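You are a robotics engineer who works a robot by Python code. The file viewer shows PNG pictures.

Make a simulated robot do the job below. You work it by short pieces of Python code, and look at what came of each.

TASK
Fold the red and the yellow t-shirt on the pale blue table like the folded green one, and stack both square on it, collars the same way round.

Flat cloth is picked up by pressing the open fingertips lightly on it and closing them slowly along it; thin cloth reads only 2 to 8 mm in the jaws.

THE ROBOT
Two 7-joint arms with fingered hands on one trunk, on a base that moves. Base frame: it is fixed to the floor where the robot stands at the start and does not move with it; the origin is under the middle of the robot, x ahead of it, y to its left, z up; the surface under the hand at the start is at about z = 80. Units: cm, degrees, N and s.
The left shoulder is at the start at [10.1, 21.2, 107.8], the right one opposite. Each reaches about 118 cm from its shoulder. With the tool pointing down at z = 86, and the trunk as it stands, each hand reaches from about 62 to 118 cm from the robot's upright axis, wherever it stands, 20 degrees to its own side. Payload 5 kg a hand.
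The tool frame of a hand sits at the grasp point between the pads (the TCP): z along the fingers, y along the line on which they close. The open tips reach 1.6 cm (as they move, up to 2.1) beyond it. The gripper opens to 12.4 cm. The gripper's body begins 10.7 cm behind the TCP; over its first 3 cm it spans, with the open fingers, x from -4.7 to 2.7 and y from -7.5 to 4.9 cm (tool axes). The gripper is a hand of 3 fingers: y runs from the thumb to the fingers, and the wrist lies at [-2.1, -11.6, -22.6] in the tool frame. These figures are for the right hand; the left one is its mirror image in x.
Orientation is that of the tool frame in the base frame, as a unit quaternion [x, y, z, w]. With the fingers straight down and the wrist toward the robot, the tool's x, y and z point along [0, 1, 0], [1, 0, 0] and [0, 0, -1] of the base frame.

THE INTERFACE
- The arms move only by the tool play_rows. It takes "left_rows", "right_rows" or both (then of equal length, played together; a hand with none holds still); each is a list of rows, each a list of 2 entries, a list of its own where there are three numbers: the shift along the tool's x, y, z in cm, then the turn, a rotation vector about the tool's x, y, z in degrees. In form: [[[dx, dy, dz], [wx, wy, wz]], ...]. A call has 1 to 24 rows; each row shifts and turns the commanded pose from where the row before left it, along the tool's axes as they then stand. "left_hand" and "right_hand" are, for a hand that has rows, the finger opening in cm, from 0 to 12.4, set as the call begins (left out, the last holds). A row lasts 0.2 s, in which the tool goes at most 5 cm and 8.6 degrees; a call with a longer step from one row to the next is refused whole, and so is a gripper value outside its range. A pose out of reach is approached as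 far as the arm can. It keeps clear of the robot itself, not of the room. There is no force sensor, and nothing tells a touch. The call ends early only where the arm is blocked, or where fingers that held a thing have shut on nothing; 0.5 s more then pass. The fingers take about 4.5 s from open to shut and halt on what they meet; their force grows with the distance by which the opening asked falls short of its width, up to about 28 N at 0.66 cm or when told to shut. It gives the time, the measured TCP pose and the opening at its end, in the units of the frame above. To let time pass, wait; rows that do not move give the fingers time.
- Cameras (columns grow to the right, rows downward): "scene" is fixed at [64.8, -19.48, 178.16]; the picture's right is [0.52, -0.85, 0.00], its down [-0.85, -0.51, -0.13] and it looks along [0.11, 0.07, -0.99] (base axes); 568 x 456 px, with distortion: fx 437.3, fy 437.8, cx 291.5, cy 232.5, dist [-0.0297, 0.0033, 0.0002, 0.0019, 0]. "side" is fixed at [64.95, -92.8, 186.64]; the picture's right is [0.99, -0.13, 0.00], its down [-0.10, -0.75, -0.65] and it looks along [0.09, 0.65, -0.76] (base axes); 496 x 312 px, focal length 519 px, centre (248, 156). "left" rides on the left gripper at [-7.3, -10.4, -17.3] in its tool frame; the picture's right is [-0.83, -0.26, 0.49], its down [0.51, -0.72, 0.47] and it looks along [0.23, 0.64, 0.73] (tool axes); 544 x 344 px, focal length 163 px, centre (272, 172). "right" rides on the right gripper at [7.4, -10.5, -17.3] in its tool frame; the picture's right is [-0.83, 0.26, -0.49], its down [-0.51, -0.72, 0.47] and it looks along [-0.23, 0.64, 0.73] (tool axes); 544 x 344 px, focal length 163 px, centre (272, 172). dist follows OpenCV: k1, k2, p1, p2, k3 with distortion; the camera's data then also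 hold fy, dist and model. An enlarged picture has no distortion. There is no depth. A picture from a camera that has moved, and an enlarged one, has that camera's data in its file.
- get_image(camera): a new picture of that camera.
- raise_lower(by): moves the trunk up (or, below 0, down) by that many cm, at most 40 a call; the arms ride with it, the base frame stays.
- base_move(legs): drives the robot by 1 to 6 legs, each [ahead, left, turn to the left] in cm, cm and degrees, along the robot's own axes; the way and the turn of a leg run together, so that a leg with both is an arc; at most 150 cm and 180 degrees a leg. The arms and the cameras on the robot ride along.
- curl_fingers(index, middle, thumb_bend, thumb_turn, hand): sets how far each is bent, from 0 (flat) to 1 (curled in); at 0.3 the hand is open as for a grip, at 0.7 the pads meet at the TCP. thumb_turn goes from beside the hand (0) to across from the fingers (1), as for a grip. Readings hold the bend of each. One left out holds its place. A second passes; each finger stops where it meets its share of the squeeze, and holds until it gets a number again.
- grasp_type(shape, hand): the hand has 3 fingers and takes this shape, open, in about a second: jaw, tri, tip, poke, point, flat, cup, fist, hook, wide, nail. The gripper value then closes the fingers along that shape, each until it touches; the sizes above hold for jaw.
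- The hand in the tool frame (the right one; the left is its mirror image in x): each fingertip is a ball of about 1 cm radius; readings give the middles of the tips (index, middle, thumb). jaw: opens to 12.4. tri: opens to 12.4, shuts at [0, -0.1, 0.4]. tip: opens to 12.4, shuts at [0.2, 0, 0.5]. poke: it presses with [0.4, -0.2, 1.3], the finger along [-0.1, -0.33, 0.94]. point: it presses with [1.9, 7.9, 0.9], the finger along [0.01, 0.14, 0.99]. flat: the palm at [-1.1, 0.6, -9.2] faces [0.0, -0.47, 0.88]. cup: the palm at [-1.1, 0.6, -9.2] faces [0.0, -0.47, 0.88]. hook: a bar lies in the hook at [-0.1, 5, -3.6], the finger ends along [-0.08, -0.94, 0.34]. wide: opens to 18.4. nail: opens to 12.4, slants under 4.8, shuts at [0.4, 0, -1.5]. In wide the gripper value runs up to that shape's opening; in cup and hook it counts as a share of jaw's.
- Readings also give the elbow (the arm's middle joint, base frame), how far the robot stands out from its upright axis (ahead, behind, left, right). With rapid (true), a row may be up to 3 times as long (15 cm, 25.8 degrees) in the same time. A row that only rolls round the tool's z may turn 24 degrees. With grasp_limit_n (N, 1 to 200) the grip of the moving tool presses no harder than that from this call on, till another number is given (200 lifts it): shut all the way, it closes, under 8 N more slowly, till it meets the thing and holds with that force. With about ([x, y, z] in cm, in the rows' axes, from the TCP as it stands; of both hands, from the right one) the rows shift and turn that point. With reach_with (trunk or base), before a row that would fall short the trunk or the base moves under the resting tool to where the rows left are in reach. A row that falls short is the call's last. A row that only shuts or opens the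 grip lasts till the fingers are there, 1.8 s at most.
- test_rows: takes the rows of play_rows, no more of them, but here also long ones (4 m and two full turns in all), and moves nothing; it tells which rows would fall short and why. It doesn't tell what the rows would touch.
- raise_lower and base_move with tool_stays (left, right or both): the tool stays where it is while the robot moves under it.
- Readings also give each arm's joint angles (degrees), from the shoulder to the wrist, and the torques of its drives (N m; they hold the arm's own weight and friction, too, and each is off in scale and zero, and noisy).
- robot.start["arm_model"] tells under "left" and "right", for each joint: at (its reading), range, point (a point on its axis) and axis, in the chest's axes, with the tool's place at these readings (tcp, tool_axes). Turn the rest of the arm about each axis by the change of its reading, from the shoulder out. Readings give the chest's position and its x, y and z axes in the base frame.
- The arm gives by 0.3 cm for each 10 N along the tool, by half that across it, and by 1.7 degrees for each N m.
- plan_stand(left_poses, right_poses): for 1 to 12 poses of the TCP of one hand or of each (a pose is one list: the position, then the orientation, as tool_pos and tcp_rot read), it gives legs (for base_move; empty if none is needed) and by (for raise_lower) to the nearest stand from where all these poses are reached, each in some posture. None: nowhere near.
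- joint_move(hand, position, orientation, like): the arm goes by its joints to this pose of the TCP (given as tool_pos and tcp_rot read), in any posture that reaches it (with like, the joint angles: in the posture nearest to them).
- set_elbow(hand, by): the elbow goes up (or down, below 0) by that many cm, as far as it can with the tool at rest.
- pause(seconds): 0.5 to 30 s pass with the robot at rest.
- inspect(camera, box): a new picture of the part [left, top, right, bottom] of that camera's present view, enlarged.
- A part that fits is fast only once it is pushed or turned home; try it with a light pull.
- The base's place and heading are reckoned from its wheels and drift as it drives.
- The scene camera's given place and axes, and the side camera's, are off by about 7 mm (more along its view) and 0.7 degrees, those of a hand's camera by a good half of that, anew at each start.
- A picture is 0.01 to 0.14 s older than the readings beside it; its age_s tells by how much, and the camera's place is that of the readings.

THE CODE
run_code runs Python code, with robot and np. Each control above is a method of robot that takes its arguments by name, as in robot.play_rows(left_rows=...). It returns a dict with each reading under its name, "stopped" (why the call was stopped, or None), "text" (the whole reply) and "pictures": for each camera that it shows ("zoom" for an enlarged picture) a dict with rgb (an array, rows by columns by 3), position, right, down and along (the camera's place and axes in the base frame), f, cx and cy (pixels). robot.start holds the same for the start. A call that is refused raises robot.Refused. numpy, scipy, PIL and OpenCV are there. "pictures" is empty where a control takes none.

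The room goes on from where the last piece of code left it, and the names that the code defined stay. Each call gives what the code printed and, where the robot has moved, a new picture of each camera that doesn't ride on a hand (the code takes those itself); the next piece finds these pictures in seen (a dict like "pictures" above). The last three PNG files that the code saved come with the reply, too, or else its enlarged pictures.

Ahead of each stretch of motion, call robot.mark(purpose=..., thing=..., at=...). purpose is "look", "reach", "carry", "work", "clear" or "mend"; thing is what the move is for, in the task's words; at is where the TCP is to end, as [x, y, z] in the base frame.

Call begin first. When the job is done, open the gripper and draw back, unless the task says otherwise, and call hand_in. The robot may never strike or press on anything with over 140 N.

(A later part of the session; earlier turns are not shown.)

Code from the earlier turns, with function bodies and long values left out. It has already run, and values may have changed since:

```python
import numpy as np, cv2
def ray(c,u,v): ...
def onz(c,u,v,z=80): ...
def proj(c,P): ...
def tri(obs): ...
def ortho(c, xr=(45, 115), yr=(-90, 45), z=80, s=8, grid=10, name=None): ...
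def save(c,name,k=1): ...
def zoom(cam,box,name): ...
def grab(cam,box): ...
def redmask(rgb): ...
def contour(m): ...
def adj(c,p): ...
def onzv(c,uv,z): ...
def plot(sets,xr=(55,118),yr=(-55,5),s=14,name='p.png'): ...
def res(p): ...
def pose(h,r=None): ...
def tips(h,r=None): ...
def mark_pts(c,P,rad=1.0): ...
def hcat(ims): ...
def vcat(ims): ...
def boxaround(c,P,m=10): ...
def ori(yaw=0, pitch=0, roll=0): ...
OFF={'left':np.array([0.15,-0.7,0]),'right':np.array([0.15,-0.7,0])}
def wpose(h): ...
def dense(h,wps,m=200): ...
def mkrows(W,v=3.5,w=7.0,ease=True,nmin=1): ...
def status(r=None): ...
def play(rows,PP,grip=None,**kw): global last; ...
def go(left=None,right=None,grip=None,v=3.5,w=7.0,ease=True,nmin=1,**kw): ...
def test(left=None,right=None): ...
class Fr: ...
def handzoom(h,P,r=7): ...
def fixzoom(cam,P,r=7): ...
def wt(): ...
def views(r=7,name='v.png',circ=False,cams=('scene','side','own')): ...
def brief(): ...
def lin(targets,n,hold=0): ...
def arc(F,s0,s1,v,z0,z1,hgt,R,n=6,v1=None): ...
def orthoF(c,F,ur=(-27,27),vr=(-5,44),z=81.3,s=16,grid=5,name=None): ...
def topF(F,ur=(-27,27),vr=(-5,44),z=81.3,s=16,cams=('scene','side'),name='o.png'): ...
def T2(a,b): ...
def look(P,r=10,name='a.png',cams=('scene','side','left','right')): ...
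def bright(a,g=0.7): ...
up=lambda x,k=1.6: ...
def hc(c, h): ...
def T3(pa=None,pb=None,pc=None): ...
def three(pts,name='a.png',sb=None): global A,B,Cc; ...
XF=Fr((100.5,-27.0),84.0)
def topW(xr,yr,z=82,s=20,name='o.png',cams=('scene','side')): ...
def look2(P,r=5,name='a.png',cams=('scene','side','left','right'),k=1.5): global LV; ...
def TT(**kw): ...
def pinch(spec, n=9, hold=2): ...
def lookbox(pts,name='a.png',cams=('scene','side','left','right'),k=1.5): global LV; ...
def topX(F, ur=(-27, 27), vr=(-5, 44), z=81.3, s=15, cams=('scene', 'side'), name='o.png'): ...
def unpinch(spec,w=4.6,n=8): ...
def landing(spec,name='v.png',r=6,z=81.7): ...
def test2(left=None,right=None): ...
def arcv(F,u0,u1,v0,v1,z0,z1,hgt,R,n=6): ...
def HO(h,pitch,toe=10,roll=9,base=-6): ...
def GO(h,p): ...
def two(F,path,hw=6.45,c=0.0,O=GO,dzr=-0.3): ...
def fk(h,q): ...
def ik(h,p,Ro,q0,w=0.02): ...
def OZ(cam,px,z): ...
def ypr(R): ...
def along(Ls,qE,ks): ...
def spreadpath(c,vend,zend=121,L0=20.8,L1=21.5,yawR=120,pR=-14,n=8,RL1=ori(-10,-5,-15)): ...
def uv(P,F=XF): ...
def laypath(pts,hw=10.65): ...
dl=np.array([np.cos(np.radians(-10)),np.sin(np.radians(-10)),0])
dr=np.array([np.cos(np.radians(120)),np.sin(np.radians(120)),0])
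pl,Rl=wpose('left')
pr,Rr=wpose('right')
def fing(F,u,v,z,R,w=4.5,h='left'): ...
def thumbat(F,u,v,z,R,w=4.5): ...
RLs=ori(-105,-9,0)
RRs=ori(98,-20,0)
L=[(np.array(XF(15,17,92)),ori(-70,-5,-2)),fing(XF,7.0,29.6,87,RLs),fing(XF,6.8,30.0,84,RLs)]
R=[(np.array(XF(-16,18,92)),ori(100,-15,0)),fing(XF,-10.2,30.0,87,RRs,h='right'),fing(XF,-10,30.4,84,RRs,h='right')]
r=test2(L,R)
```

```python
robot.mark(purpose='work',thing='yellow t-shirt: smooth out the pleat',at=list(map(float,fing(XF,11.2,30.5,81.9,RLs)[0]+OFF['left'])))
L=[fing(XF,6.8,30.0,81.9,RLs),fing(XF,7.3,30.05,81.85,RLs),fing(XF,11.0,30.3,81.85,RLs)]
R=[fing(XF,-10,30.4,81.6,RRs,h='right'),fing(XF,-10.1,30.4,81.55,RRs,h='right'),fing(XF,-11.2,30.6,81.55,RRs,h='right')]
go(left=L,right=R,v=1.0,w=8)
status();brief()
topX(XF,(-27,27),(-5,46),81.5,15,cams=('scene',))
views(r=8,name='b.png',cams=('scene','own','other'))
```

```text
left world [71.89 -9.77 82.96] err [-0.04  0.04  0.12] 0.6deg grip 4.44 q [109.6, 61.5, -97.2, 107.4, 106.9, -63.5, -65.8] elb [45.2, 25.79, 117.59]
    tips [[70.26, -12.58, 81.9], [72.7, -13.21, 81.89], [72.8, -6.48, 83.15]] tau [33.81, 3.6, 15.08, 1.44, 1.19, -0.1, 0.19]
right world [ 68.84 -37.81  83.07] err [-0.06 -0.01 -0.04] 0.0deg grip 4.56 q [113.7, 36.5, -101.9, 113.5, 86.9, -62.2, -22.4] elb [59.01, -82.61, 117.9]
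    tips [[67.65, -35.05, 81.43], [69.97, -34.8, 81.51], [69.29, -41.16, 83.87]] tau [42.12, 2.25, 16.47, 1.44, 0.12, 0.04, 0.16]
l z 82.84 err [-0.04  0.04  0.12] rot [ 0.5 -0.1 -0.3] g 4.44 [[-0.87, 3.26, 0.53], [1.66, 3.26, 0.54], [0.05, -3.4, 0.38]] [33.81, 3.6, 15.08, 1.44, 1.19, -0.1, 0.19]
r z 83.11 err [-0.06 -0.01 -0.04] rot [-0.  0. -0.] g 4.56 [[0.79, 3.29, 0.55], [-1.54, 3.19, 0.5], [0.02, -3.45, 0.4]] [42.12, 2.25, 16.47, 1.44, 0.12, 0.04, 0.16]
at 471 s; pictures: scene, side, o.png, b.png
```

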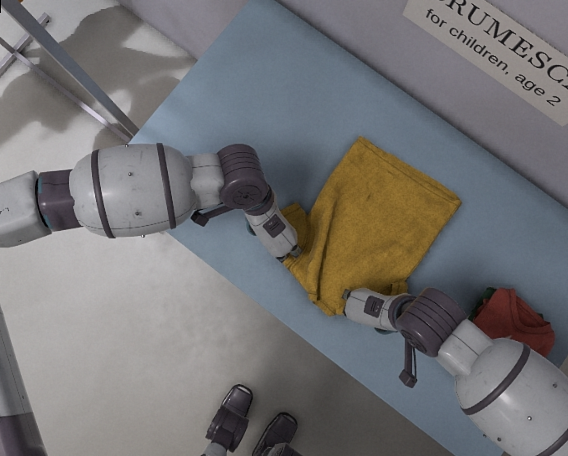

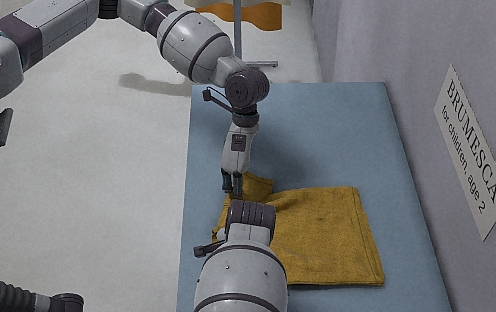

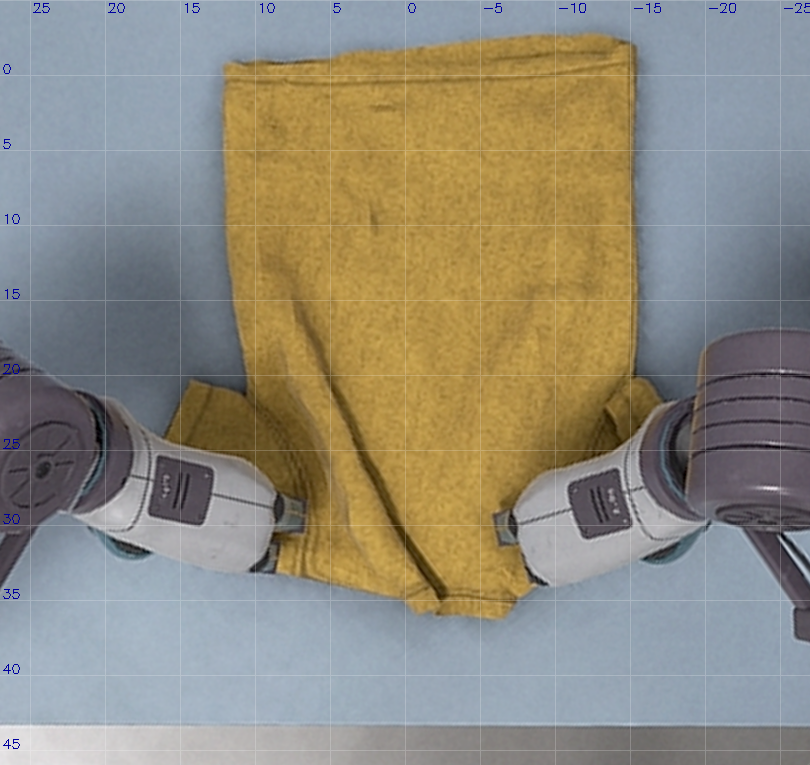

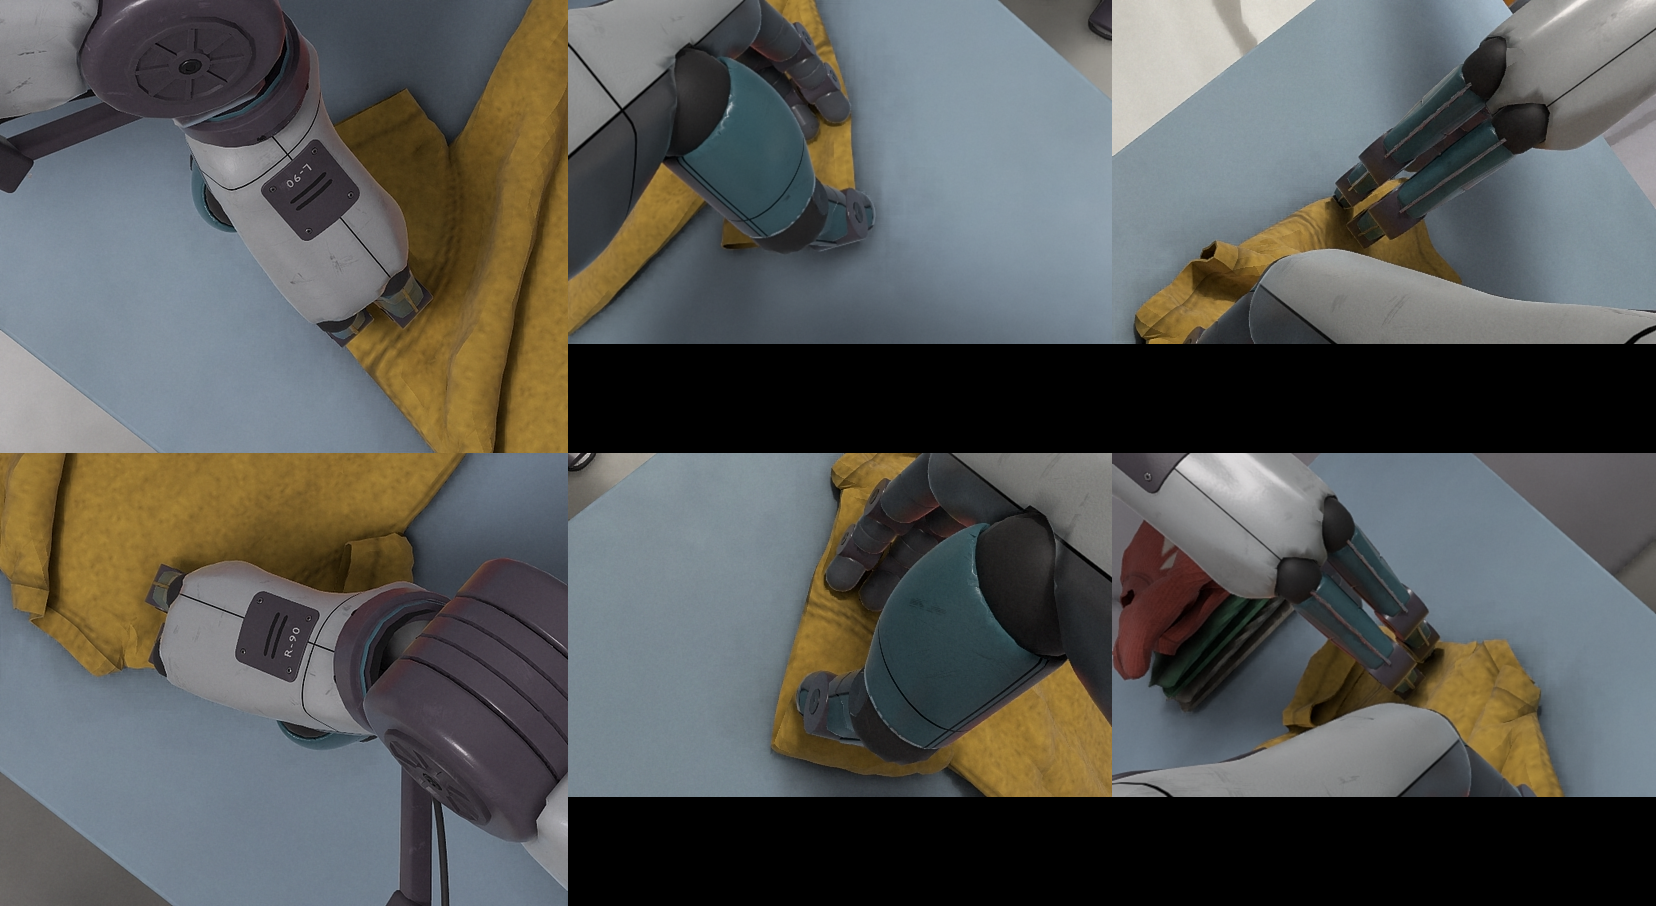

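```python
RLc=ori(-113,1,0)
P=thumbat(XF,17.8,25.0,81.6,RLc)[0];print(P,uv(P))
robot.mark(purpose='reach',thing='yellow t-shirt left cuff',at=list(map(float,P+OFF['left'])))
pl,Rl=wpose('left')
go(left=[(pl+[0.3,0.1,1.4],ori(-107,-5,0)),(P+[0,0,2.0],RLc),(P+[0,0,0.9],RLc)],v=1.5)
landing(['left'],z=81.7)
status()
```

```text
[76.19140064 -9.76141557 82.03840769] [14.6 26. ]
left world [76.18 -9.71 83.05] err [-0.01  0.05  0.11] 0.6deg grip 4.44 q [106.6, 57.1, -93.4, 94.2, 121.1, -70.4, -85.3] elb [47.89, 23.7, 115.8]
    tips [[74.11, -12.38, 82.57], [76.44, -13.36, 82.54], [77.54, -6.6, 82.63]] tau [37.45, 5.61, 15.32, 1.12, 1.38, -0.41, 0.23]
right world [ 68.81 -37.89  83.04] err [-0.09 -0.09 -0.07] 0.0deg grip 4.56 q [113.7, 36.6, -101.9, 113.6, 86.8, -62.2, -22.3] elb [58.91, -82.7, 117.9]
    tips [[67.62, -35.13, 81.4], [69.94, -34.88, 81.48], [69.26, -41.24, 83.84]] tau [40.92, 2.55, 16.9, 1.55, 0.0, 0.17, 0.03]
at 474 s; pictures: scene, side, v.png
```

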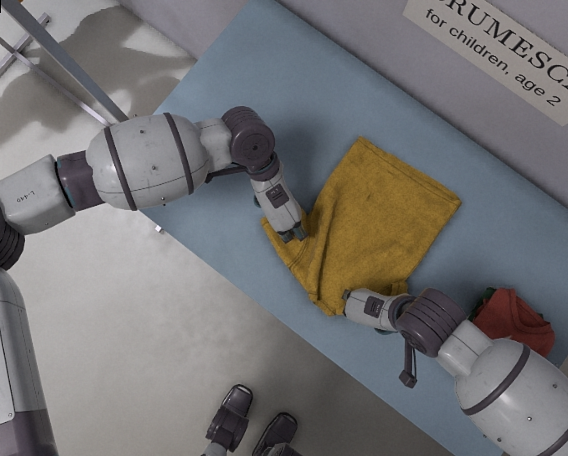

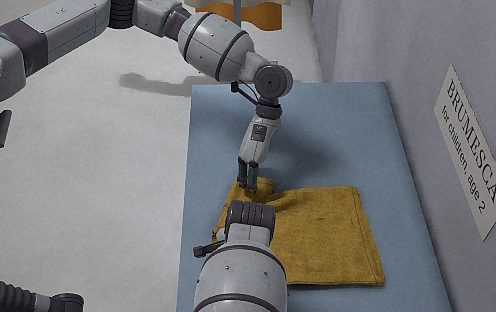

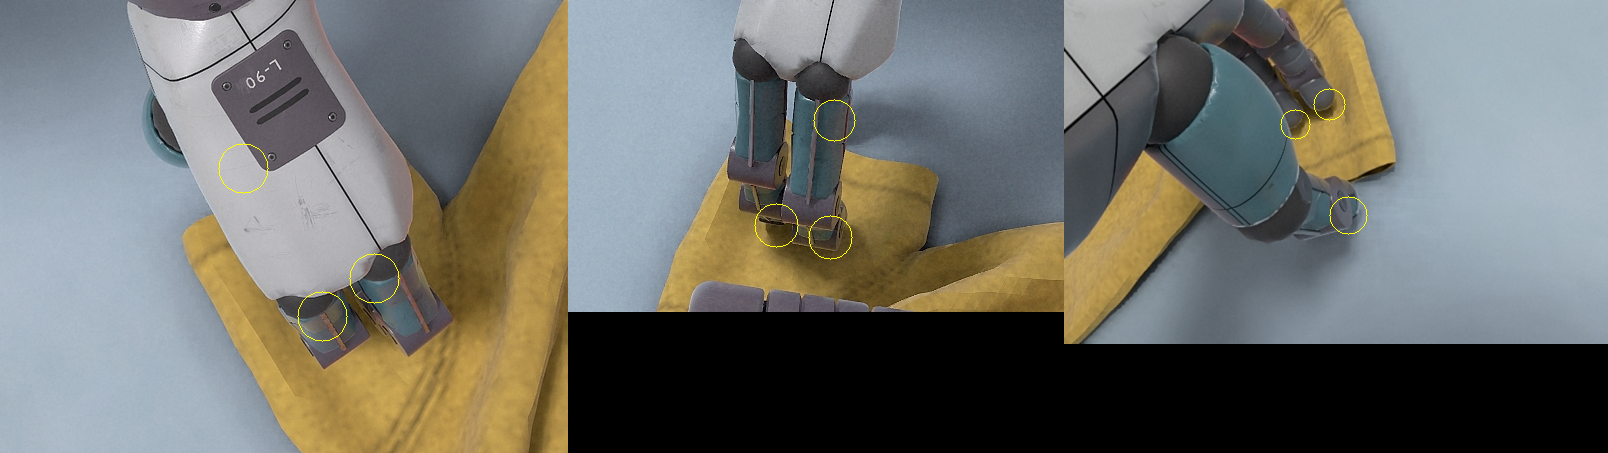

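```python
pl,Rl=wpose('left');pr,Rr=wpose('right')
play(*lin({'left':(np.array([pl[0],pl[1],81.85]),Rl),'right':(pr+[0,0,-0.3],Rr)},3));brief()
pinch({'left':(1.4,0.0)},9)
views(r=6,name='b.png',cams=('scene','side','own'))
```

```text
l z 81.85 err [-0.07  0.01  0.42] rot [ 0.1 -0.2 -0.2] g 4.44 [[-0.93, 3.04, 0.5], [1.66, 3.26, 0.54], [0.05, -3.4, 0.38]] [34.86, 5.74, 13.29, 0.5, 0.76, -0.16, 0.14]
r z 82.81 err [-0.16 -0.02  0.02] rot [-0.1 -0.1 -0. ] g 4.56 [[0.86, 3.16, 0.53], [-1.54, 3.19, 0.5], [0.02, -3.45, 0.4]] [39.98, 3.41, 15.47, 2.4, 0.07, -0.13, 0.16]
l z 81.85 err [-0.05  0.    0.44] rot [ 0.3 -0.3 -0.2] g 0.0 [[-0.79, 0.48, 0.47], [1.58, 0.17, 0.39], [0.05, -1.23, 0.44]] [34.54, 5.35, 12.89, 1.06, 0.82, 0.12, 0.15]
r z 82.81 err [-0.19 -0.04  0.03] rot [-0.2 -0.  -0. ] g 4.52 [[0.86, 3.16, 0.53], [-1.54, 3.19, 0.5], [0.02, -3.45, 0.4]] [39.35, 1.95, 15.85, 1.92, -0.19, 0.19, 0.17]
at 481 s; pictures: scene, side, b.png
```

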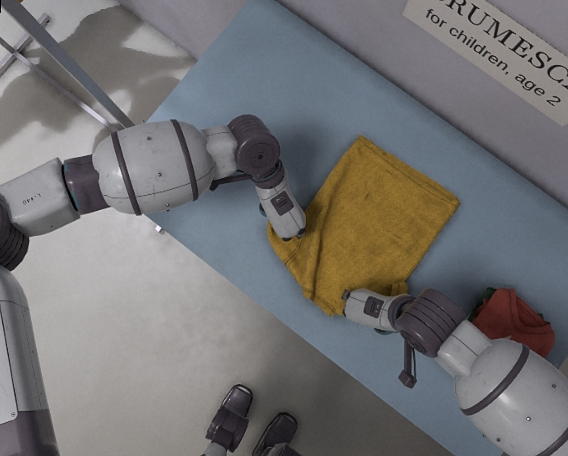

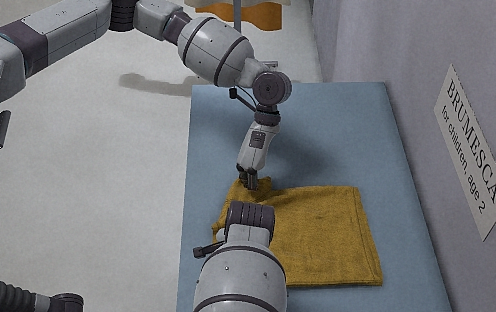

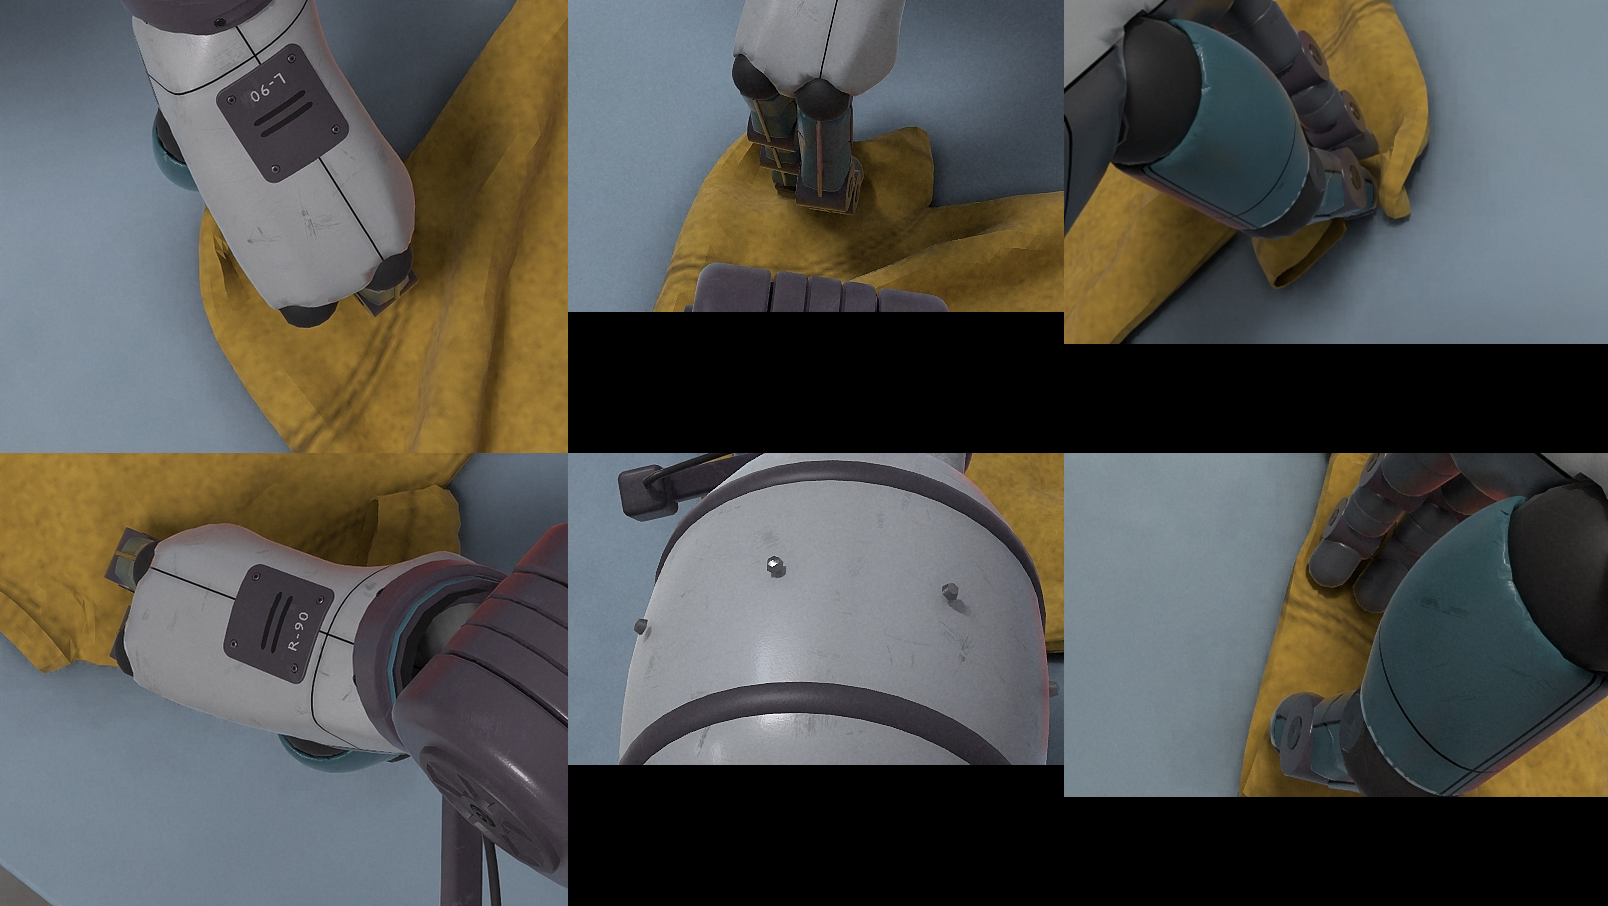

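```python
pl,Rl=wpose('left');print(uv(pl))
robot.mark(purpose='work',thing='yellow t-shirt: pull the pleat flat',at=list(map(float,np.array(XF(16.6,27.4,83))+OFF['left'])))
go(left=[(np.array(XF(14.2,26.8,82.9)),RLc),(np.array(XF(16.6,27.4,83)),ori(-108,0,0))],v=1.0)
brief()
topX(XF,(-27,27),(-5,46),81.5,15)
views(r=9,name='b.png',cams=('scene','own','other'))
```

```text
[13.3 26.4]
l z 83.00 err [-0.06  0.1   0.21] rot [ 0.5  0.  -0.1] g 0.0 [[-0.79, 0.48, 0.47], [1.58, 0.17, 0.39], [0.09, -1.26, 0.55]] [36.16, 5.16, 15.0, 0.9, 1.25, -0.25, 0.27]
r z 82.81 err [-0.14 -0.01  0.04] rot [-0.2 -0.  -0. ] g 4.52 [[0.86, 3.16, 0.53], [-1.54, 3.19, 0.5], [0.02, -3.45, 0.4]] [39.53, 1.46, 15.13, 2.11, -0.07, -0.09, 0.14]
at 483 s; pictures: scene, side, o.png, b.png
```

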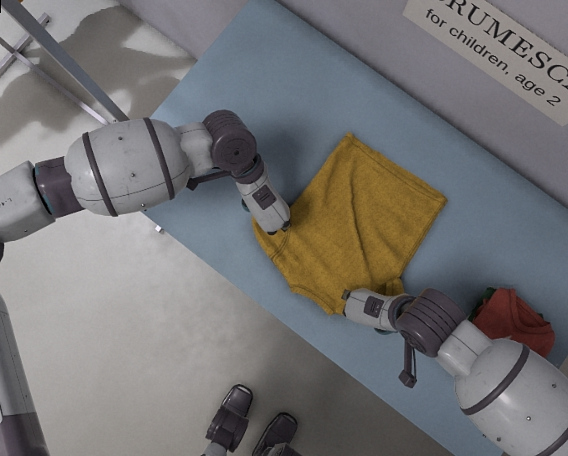

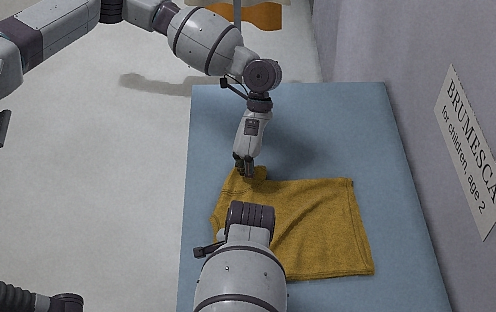

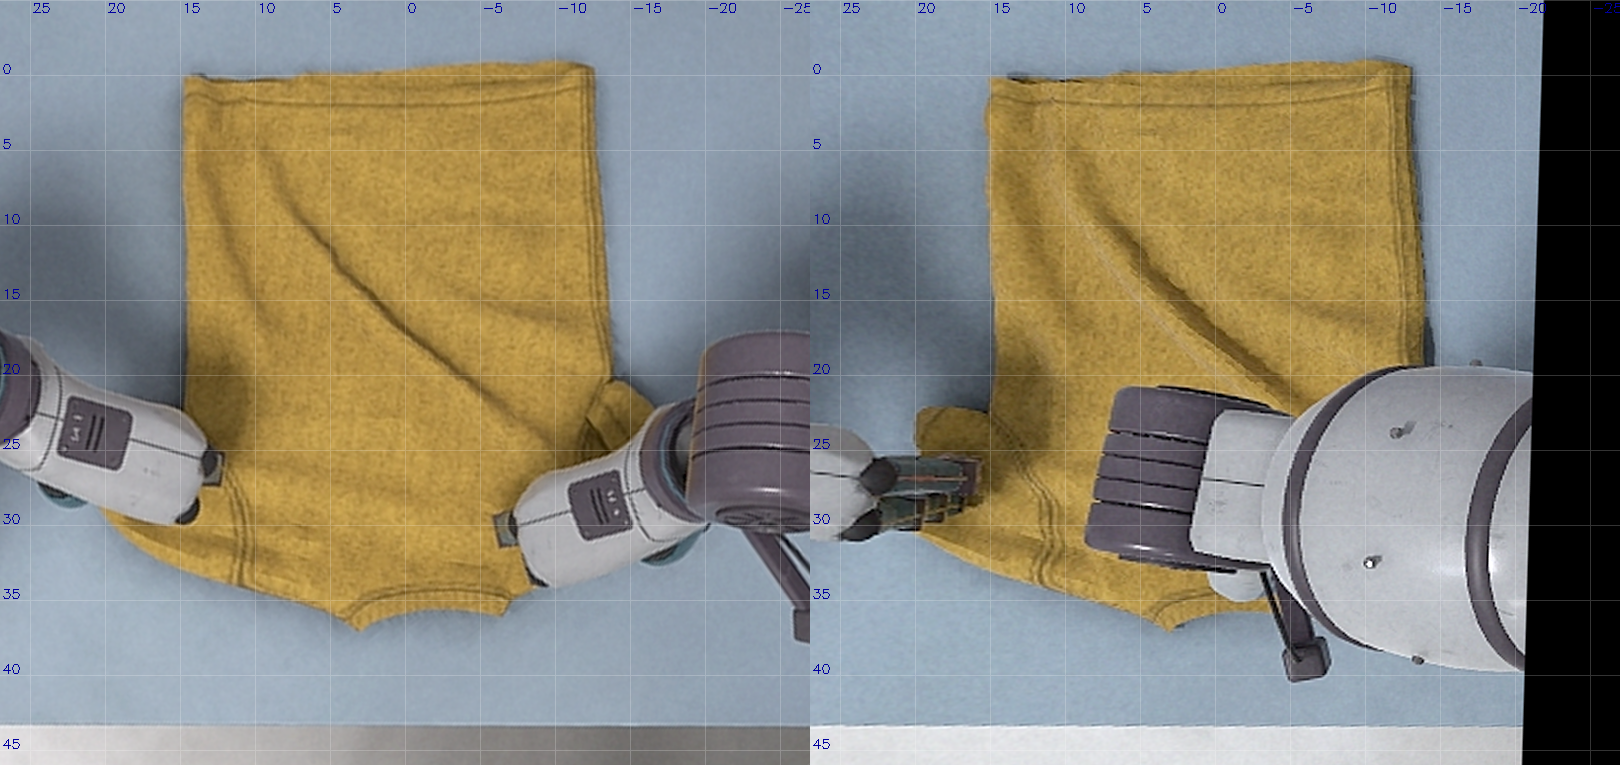

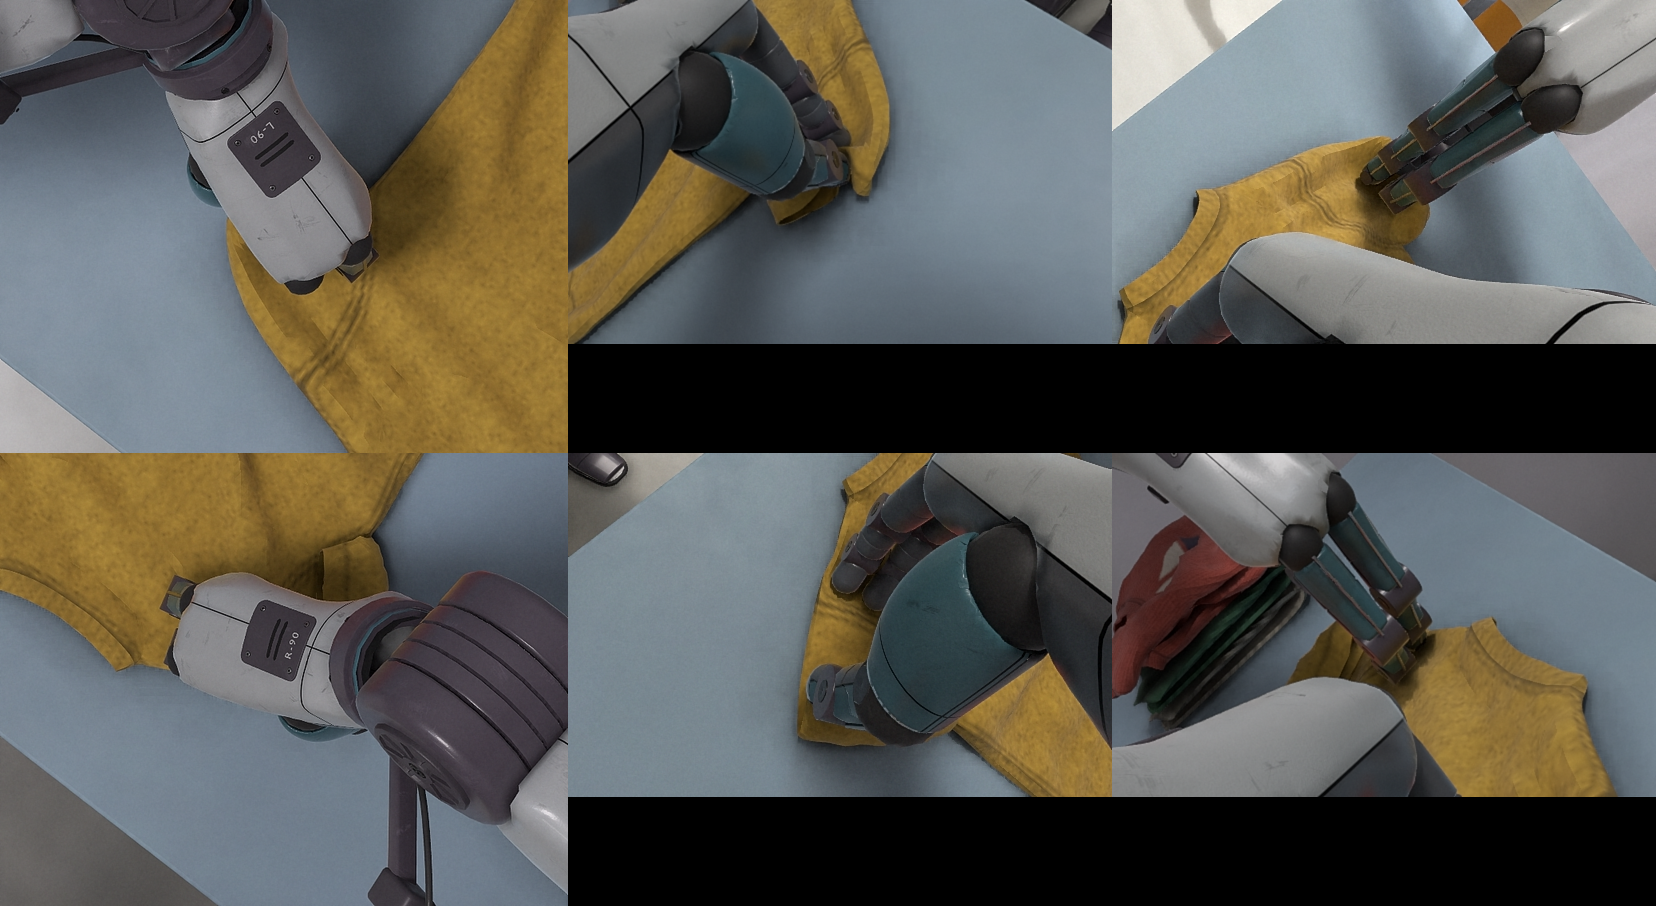

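```python
R1=ori(102,-24,0);R2=ori(104,-28,0)
R=[fing(XF,-11.6,30.0,82.2,RRs,h='right'),fing(XF,-13.2,28.0,82.0,R1,h='right'),fing(XF,-17.5,25.9,81.9,R2,h='right'),fing(XF,-21.0,24.4,81.8,R2,h='right'),fing(XF,-21.6,23.8,85.5,R2,h='right'),fing(XF,-17,15,91,ori(98,-20,0),h='right')]
r=test2(None,R)
if 'every row is in reach' in r['text']:
    robot.mark(purpose='work',thing='yellow t-shirt: smooth the right sleeve',at=list(map(float,R[3][0]+OFF['right'])))
    go(right=R[:4],v=1.4)
    brief()
    views(r=8,name='b.png',cams=('scene','own','other'))
```

```text
every row is in reach
right fingertips at the last pose, as now bent (base frame): [[82.6, -43.2, 91.0], [84.9, -42.8, 91.0], [84.3, -49.1, 93.3]]
l z 83.00 err [-0.02  0.01  0.22] rot [0.5 0.  0.1] g 0.0 [[-0.79, 0.48, 0.47], [1.58, 0.17, 0.39], [0.09, -1.26, 0.55]] [36.1, 5.43, 15.17, 1.2, 1.31, -0.25, 0.32]
r z 83.74 err [-0.09 -0.04 -0.06] rot [-0.1 -0.   0.2] g 4.48 [[0.86, 3.16, 0.53], [-1.54, 3.19, 0.5], [0.02, -3.45, 0.4]] [41.03, 2.16, 16.68, 0.6, 0.01, -0.42, 0.0]
at 485 s; pictures: scene, side, b.png
```

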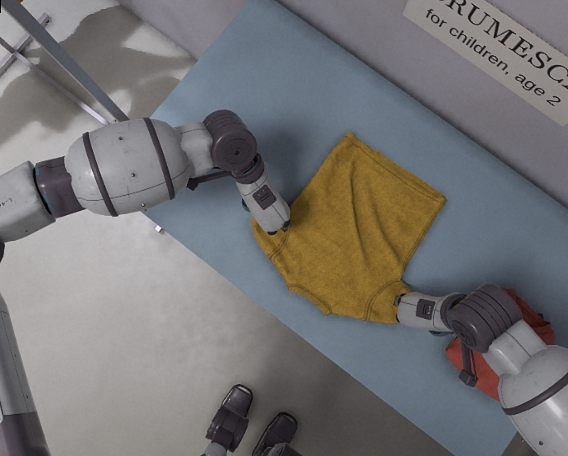

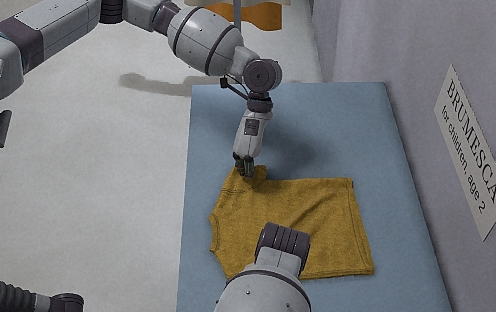

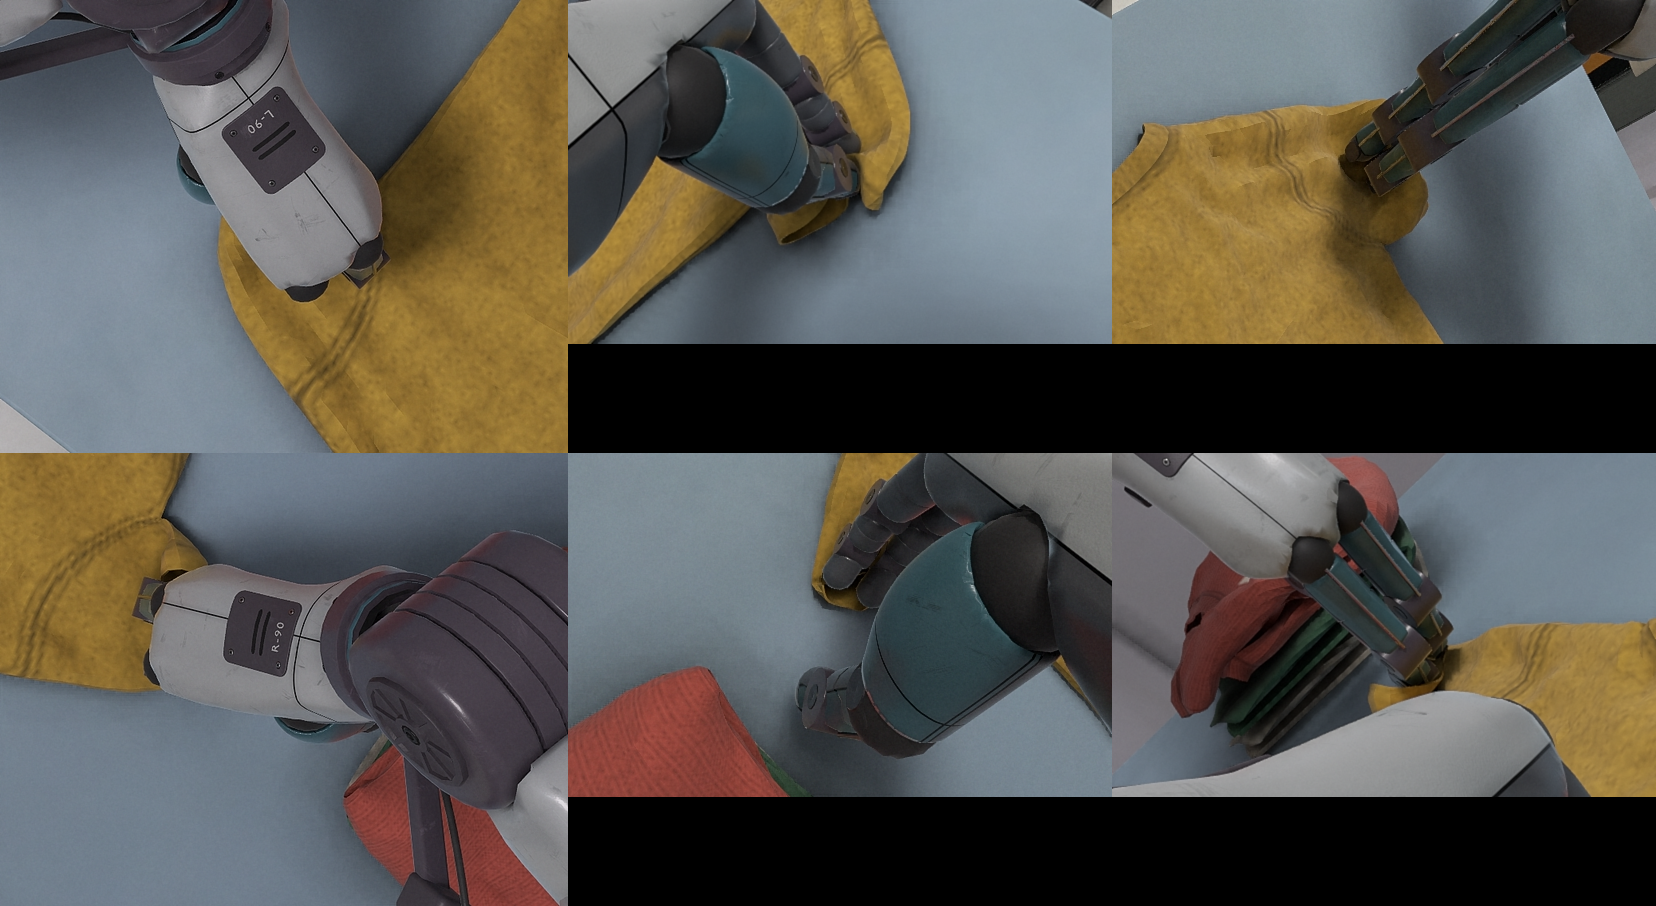

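```python
V=look2(np.array(XF(-19.5,25,81)),r=4.5,name='a.png',cams=('scene','left','right'))
```

```text
at 485 s; pictures: a.png
```

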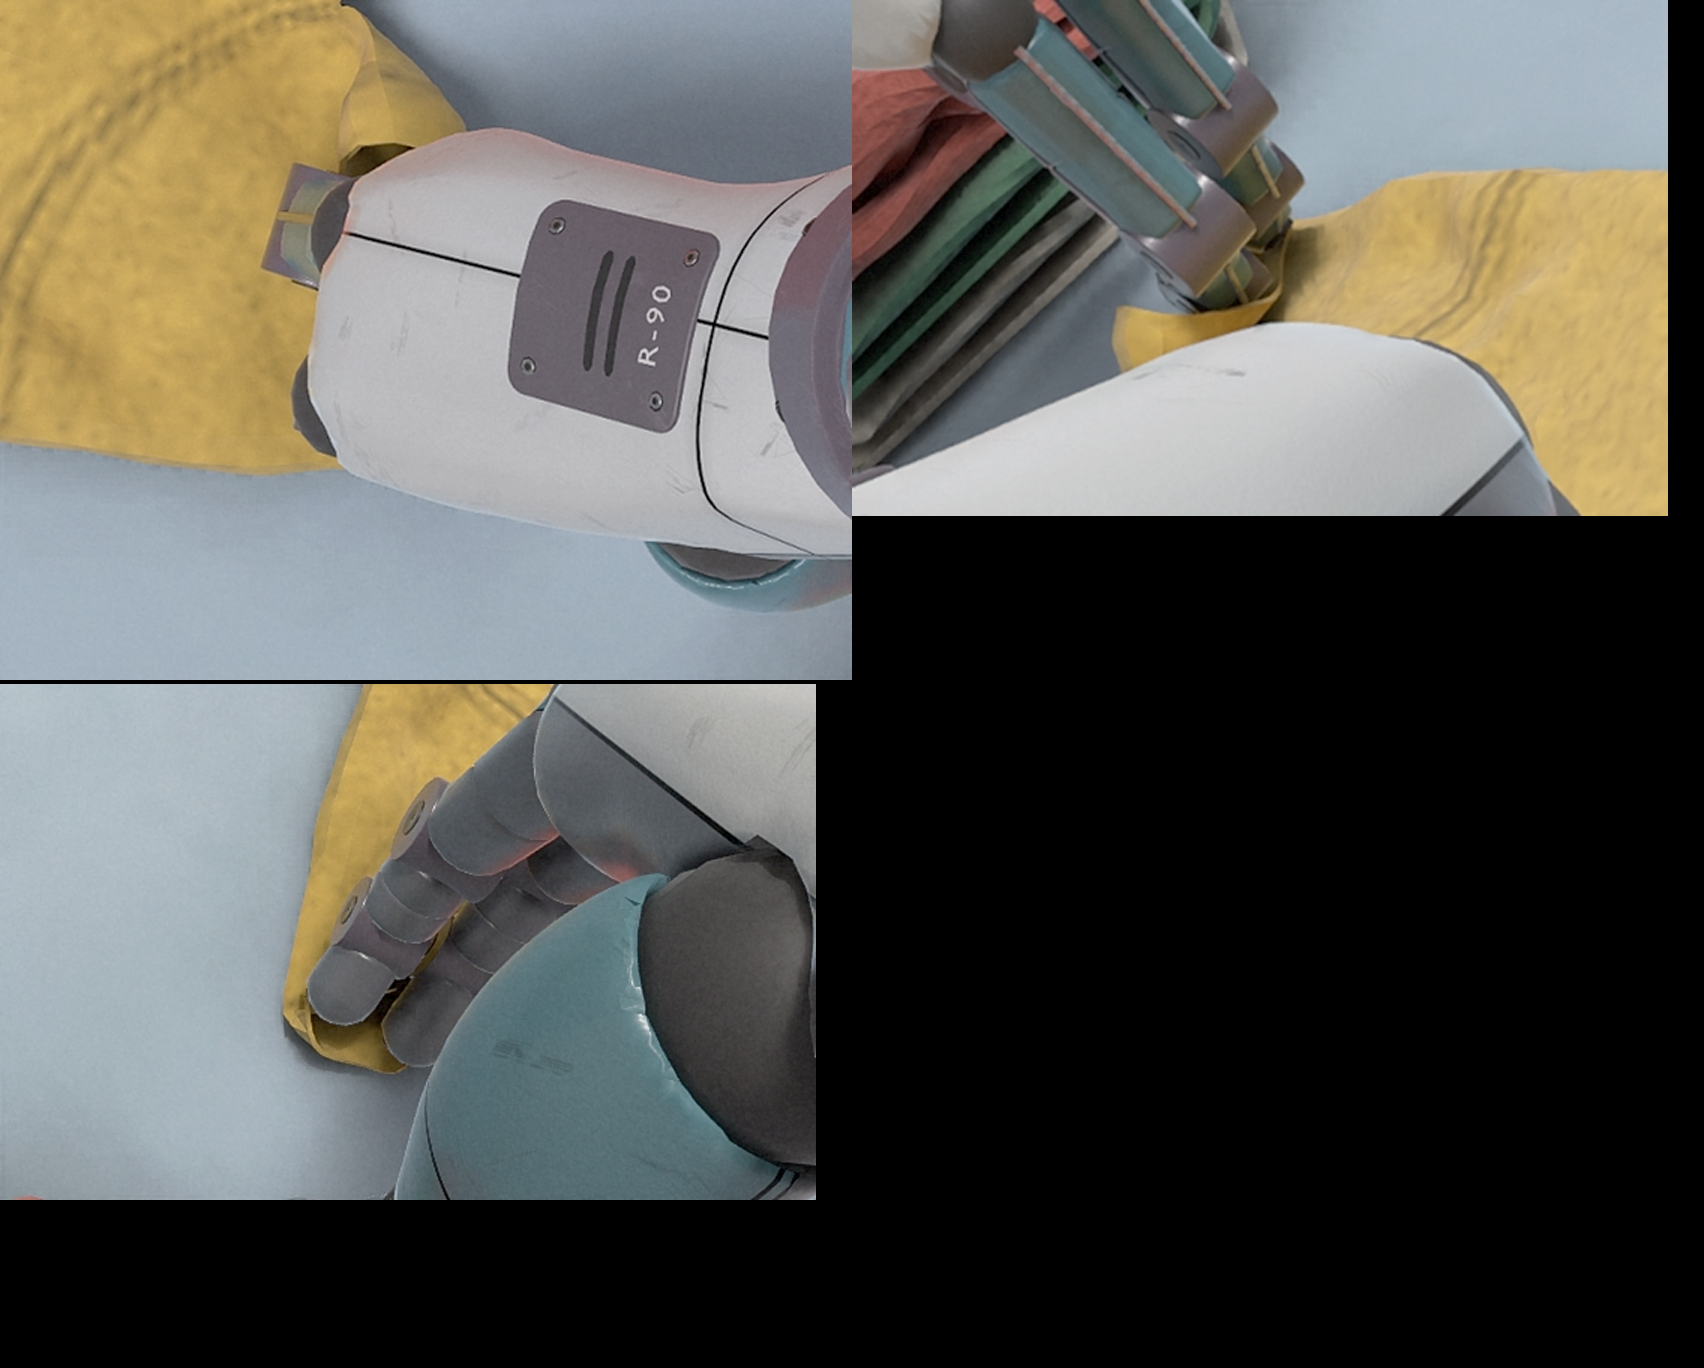

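```python
RH=ori(87,-3,0)
R=[fing(XF,-22.2,23.8,83.0,R2,h='right'),fing(XF,-22.0,23.0,86.5,R2,h='right'),fing(XF,-14,14,90,ori(98,-18,0),h='right'),fing(XF,6,3,88.5,ori(89,-8,0),h='right'),fing(XF,15.6,2.4,85.5,RH,h='right')]
r=test2(None,R)
if 'every row is in reach' in r['text']:
    robot.mark(purpose='reach',thing='yellow t-shirt left hem corner',at=list(map(float,fing(XF,16,2.4,81.2,RH,h='right')[0]+OFF['right'])))
    go(right=R,v=3.2)
    status()
    topX(XF,(-27,27),(-5,46),81.3,15)
    landing(['right'],z=81.5)
```

```text
every row is in reach
right fingertips at the last pose, as now bent (base frame): [[98.5, -11.8, 85.4], [100.8, -12.0, 85.4], [99.0, -18.5, 85.9]]
left world [74.97 -7.64 83.22] err [-0.02 -0.01  0.22] 0.5deg grip 0.0 q [106.4, 60.9, -93.4, 97.4, 119.3, -67.7, -81.6] elb [45.41, 25.49, 116.31]
    tips [[74.07, -7.85, 82.75], [76.42, -8.29, 82.83], [75.45, -6.47, 82.68]] tau [35.12, 6.23, 15.17, 0.97, 1.42, -0.23, 0.22]
right world [ 99.08 -14.41  86.05] err [-0.1  -0.03 -0.12] 0.4deg grip 4.48 q [109.0, -1.3, -88.4, 41.4, 108.6, -61.3, -52.5] elb [66.0, -52.4, 114.3]
    tips [[98.39, -11.24, 85.34], [100.79, -11.35, 85.36], [98.87, -17.87, 85.85]] tau [55.75, -0.12, 11.7, 1.32, 0.56, 0.24, 0.26]
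at 490 s; pictures: scene, side, o.png, v.png
```

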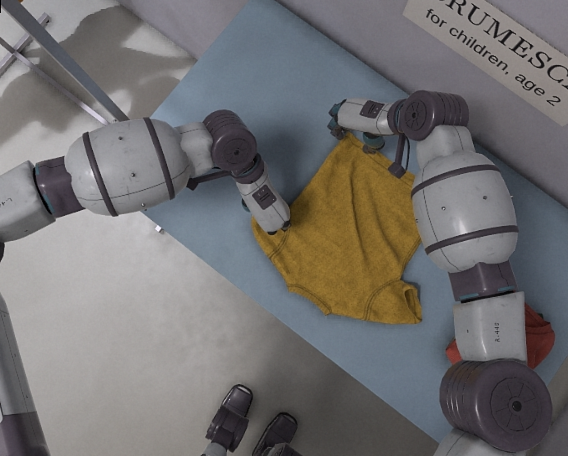

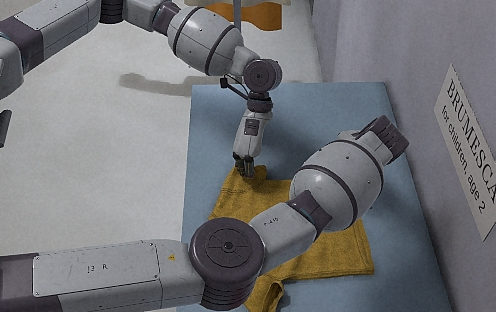

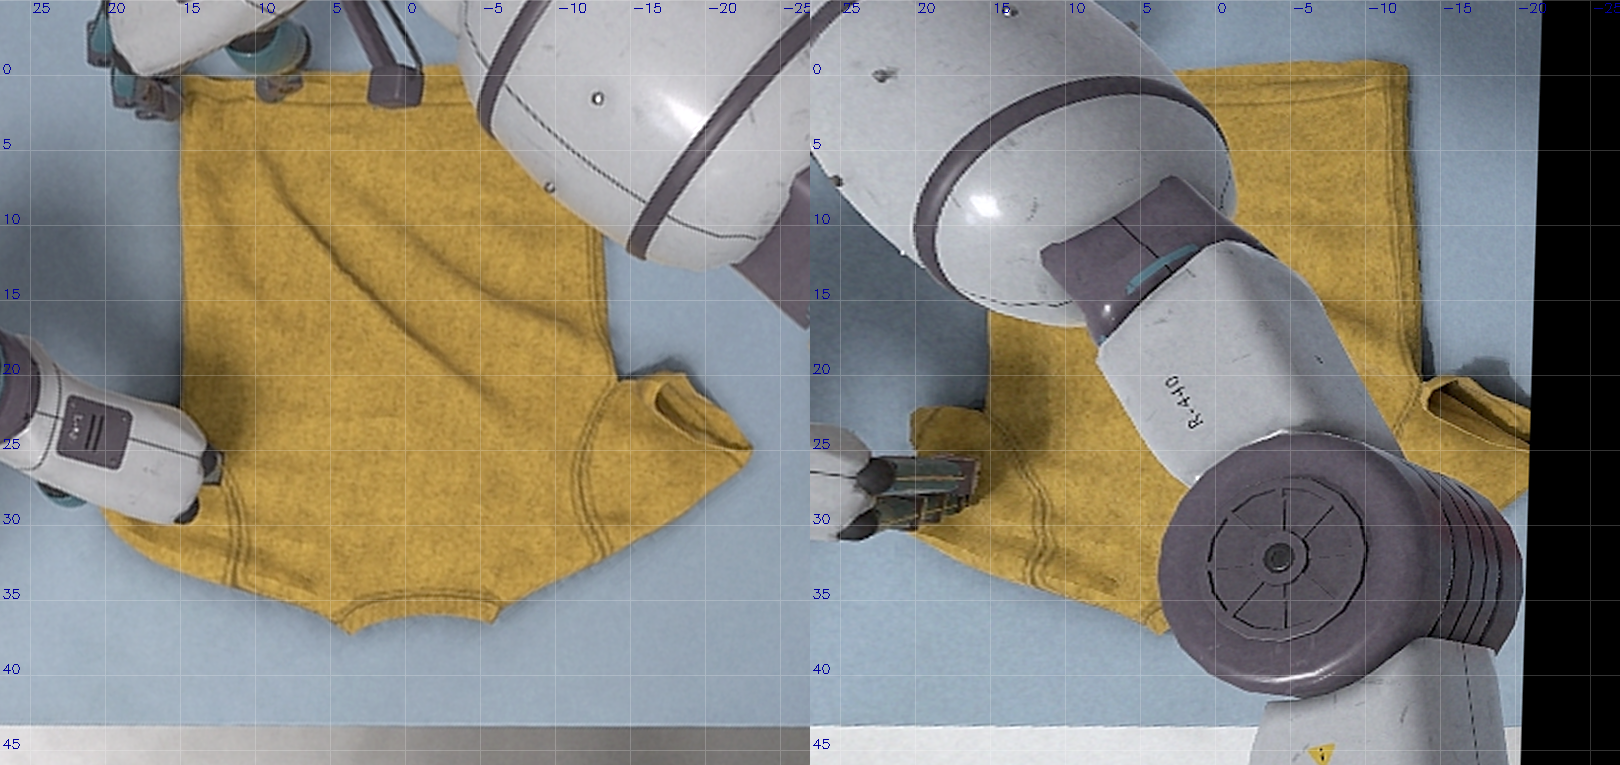

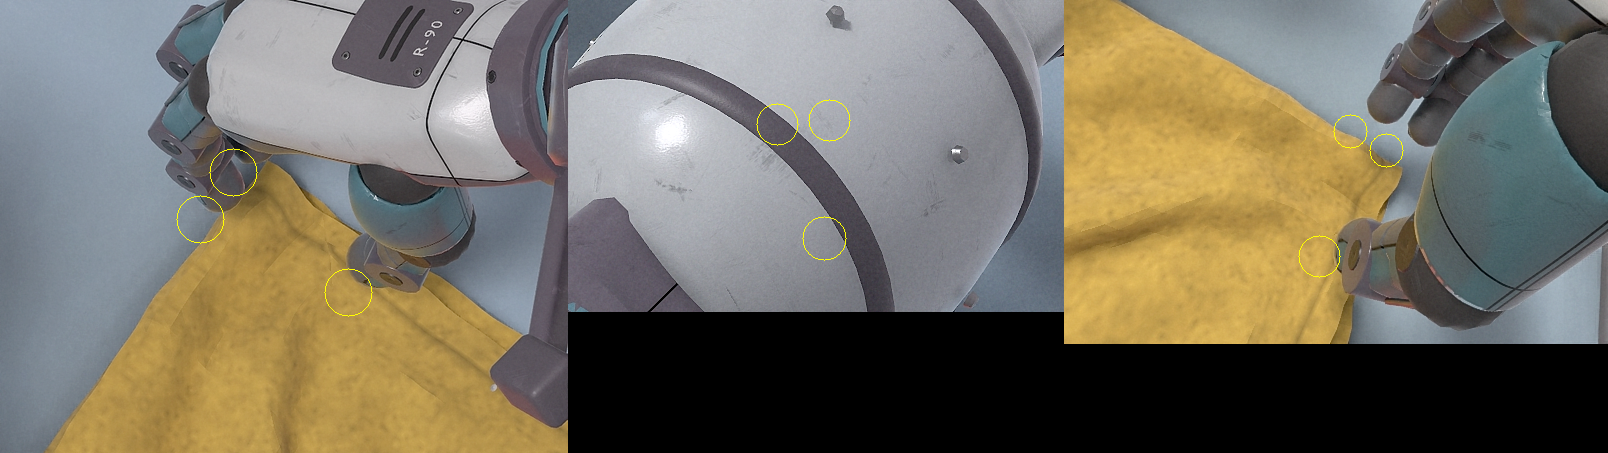

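```python
YF=Fr(tuple(np.array(XF(1.3,-0.3,0))[:2]),87.5)
print(uv(XF(14.9,0.2,0),YF),uv(XF(-12.6,-0.8,0),YF),uv(XF(3.5,37.2,0),YF),uv(XF(-5.9,36.6,0),YF),uv(wpose('left')[0],YF))
RH=ori(87.5,-2,0)
P=np.array(YF(11.9,2.4,81.7))
go(right=[(P+[0,0,1.6],RH),(P,RH)],v=1.3)
brief()
pinch({'right':(-2.0,0.0)},9)
V=look2(np.array(YF(10,2.5,81.5)),r=5,name='a.png',cams=('scene','right'))
```

```text
[13.6 -0.3] [-13.9   0.3] [ 4.5 37.3] [-4.9 37.3] [17.  26.7]
l z 83.00 err [-0.09  0.02  0.24] rot [0.6 0.  0.1] g 0.0 [[-0.79, 0.48, 0.47], [1.58, 0.17, 0.39], [0.09, -1.26, 0.55]] [36.28, 6.12, 15.15, 1.34, 1.35, -0.31, 0.28]
r z 81.70 err [-0.1   0.06  0.23] rot [-0.1 -0.   0.1] g 4.48 [[0.81, 3.03, 0.44], [-1.54, 3.19, 0.5], [0.02, -3.45, 0.4]] [50.2, -0.36, 8.99, 1.07, -0.31, -0.31, 0.08]
l z 83.00 err [-0.05  0.01  0.24] rot [0.5 0.  0.1] g 0.0 [[-0.79, 0.48, 0.47], [1.58, 0.17, 0.39], [0.09, -1.26, 0.55]] [35.83, 5.5, 15.52, 1.29, 1.38, -0.29, 0.28]
r z 81.70 err [-0.06  0.    0.21] rot [ 0.1 -0.   0.3] g 0.0 [[1.15, 0.72, 0.61], [-1.64, 0.26, 0.59], [0.18, -1.08, 0.34]] [50.49, -1.03, 10.19, 2.2, 0.22, -0.39, 0.1]
at 494 s; pictures: scene, side, a.png
```

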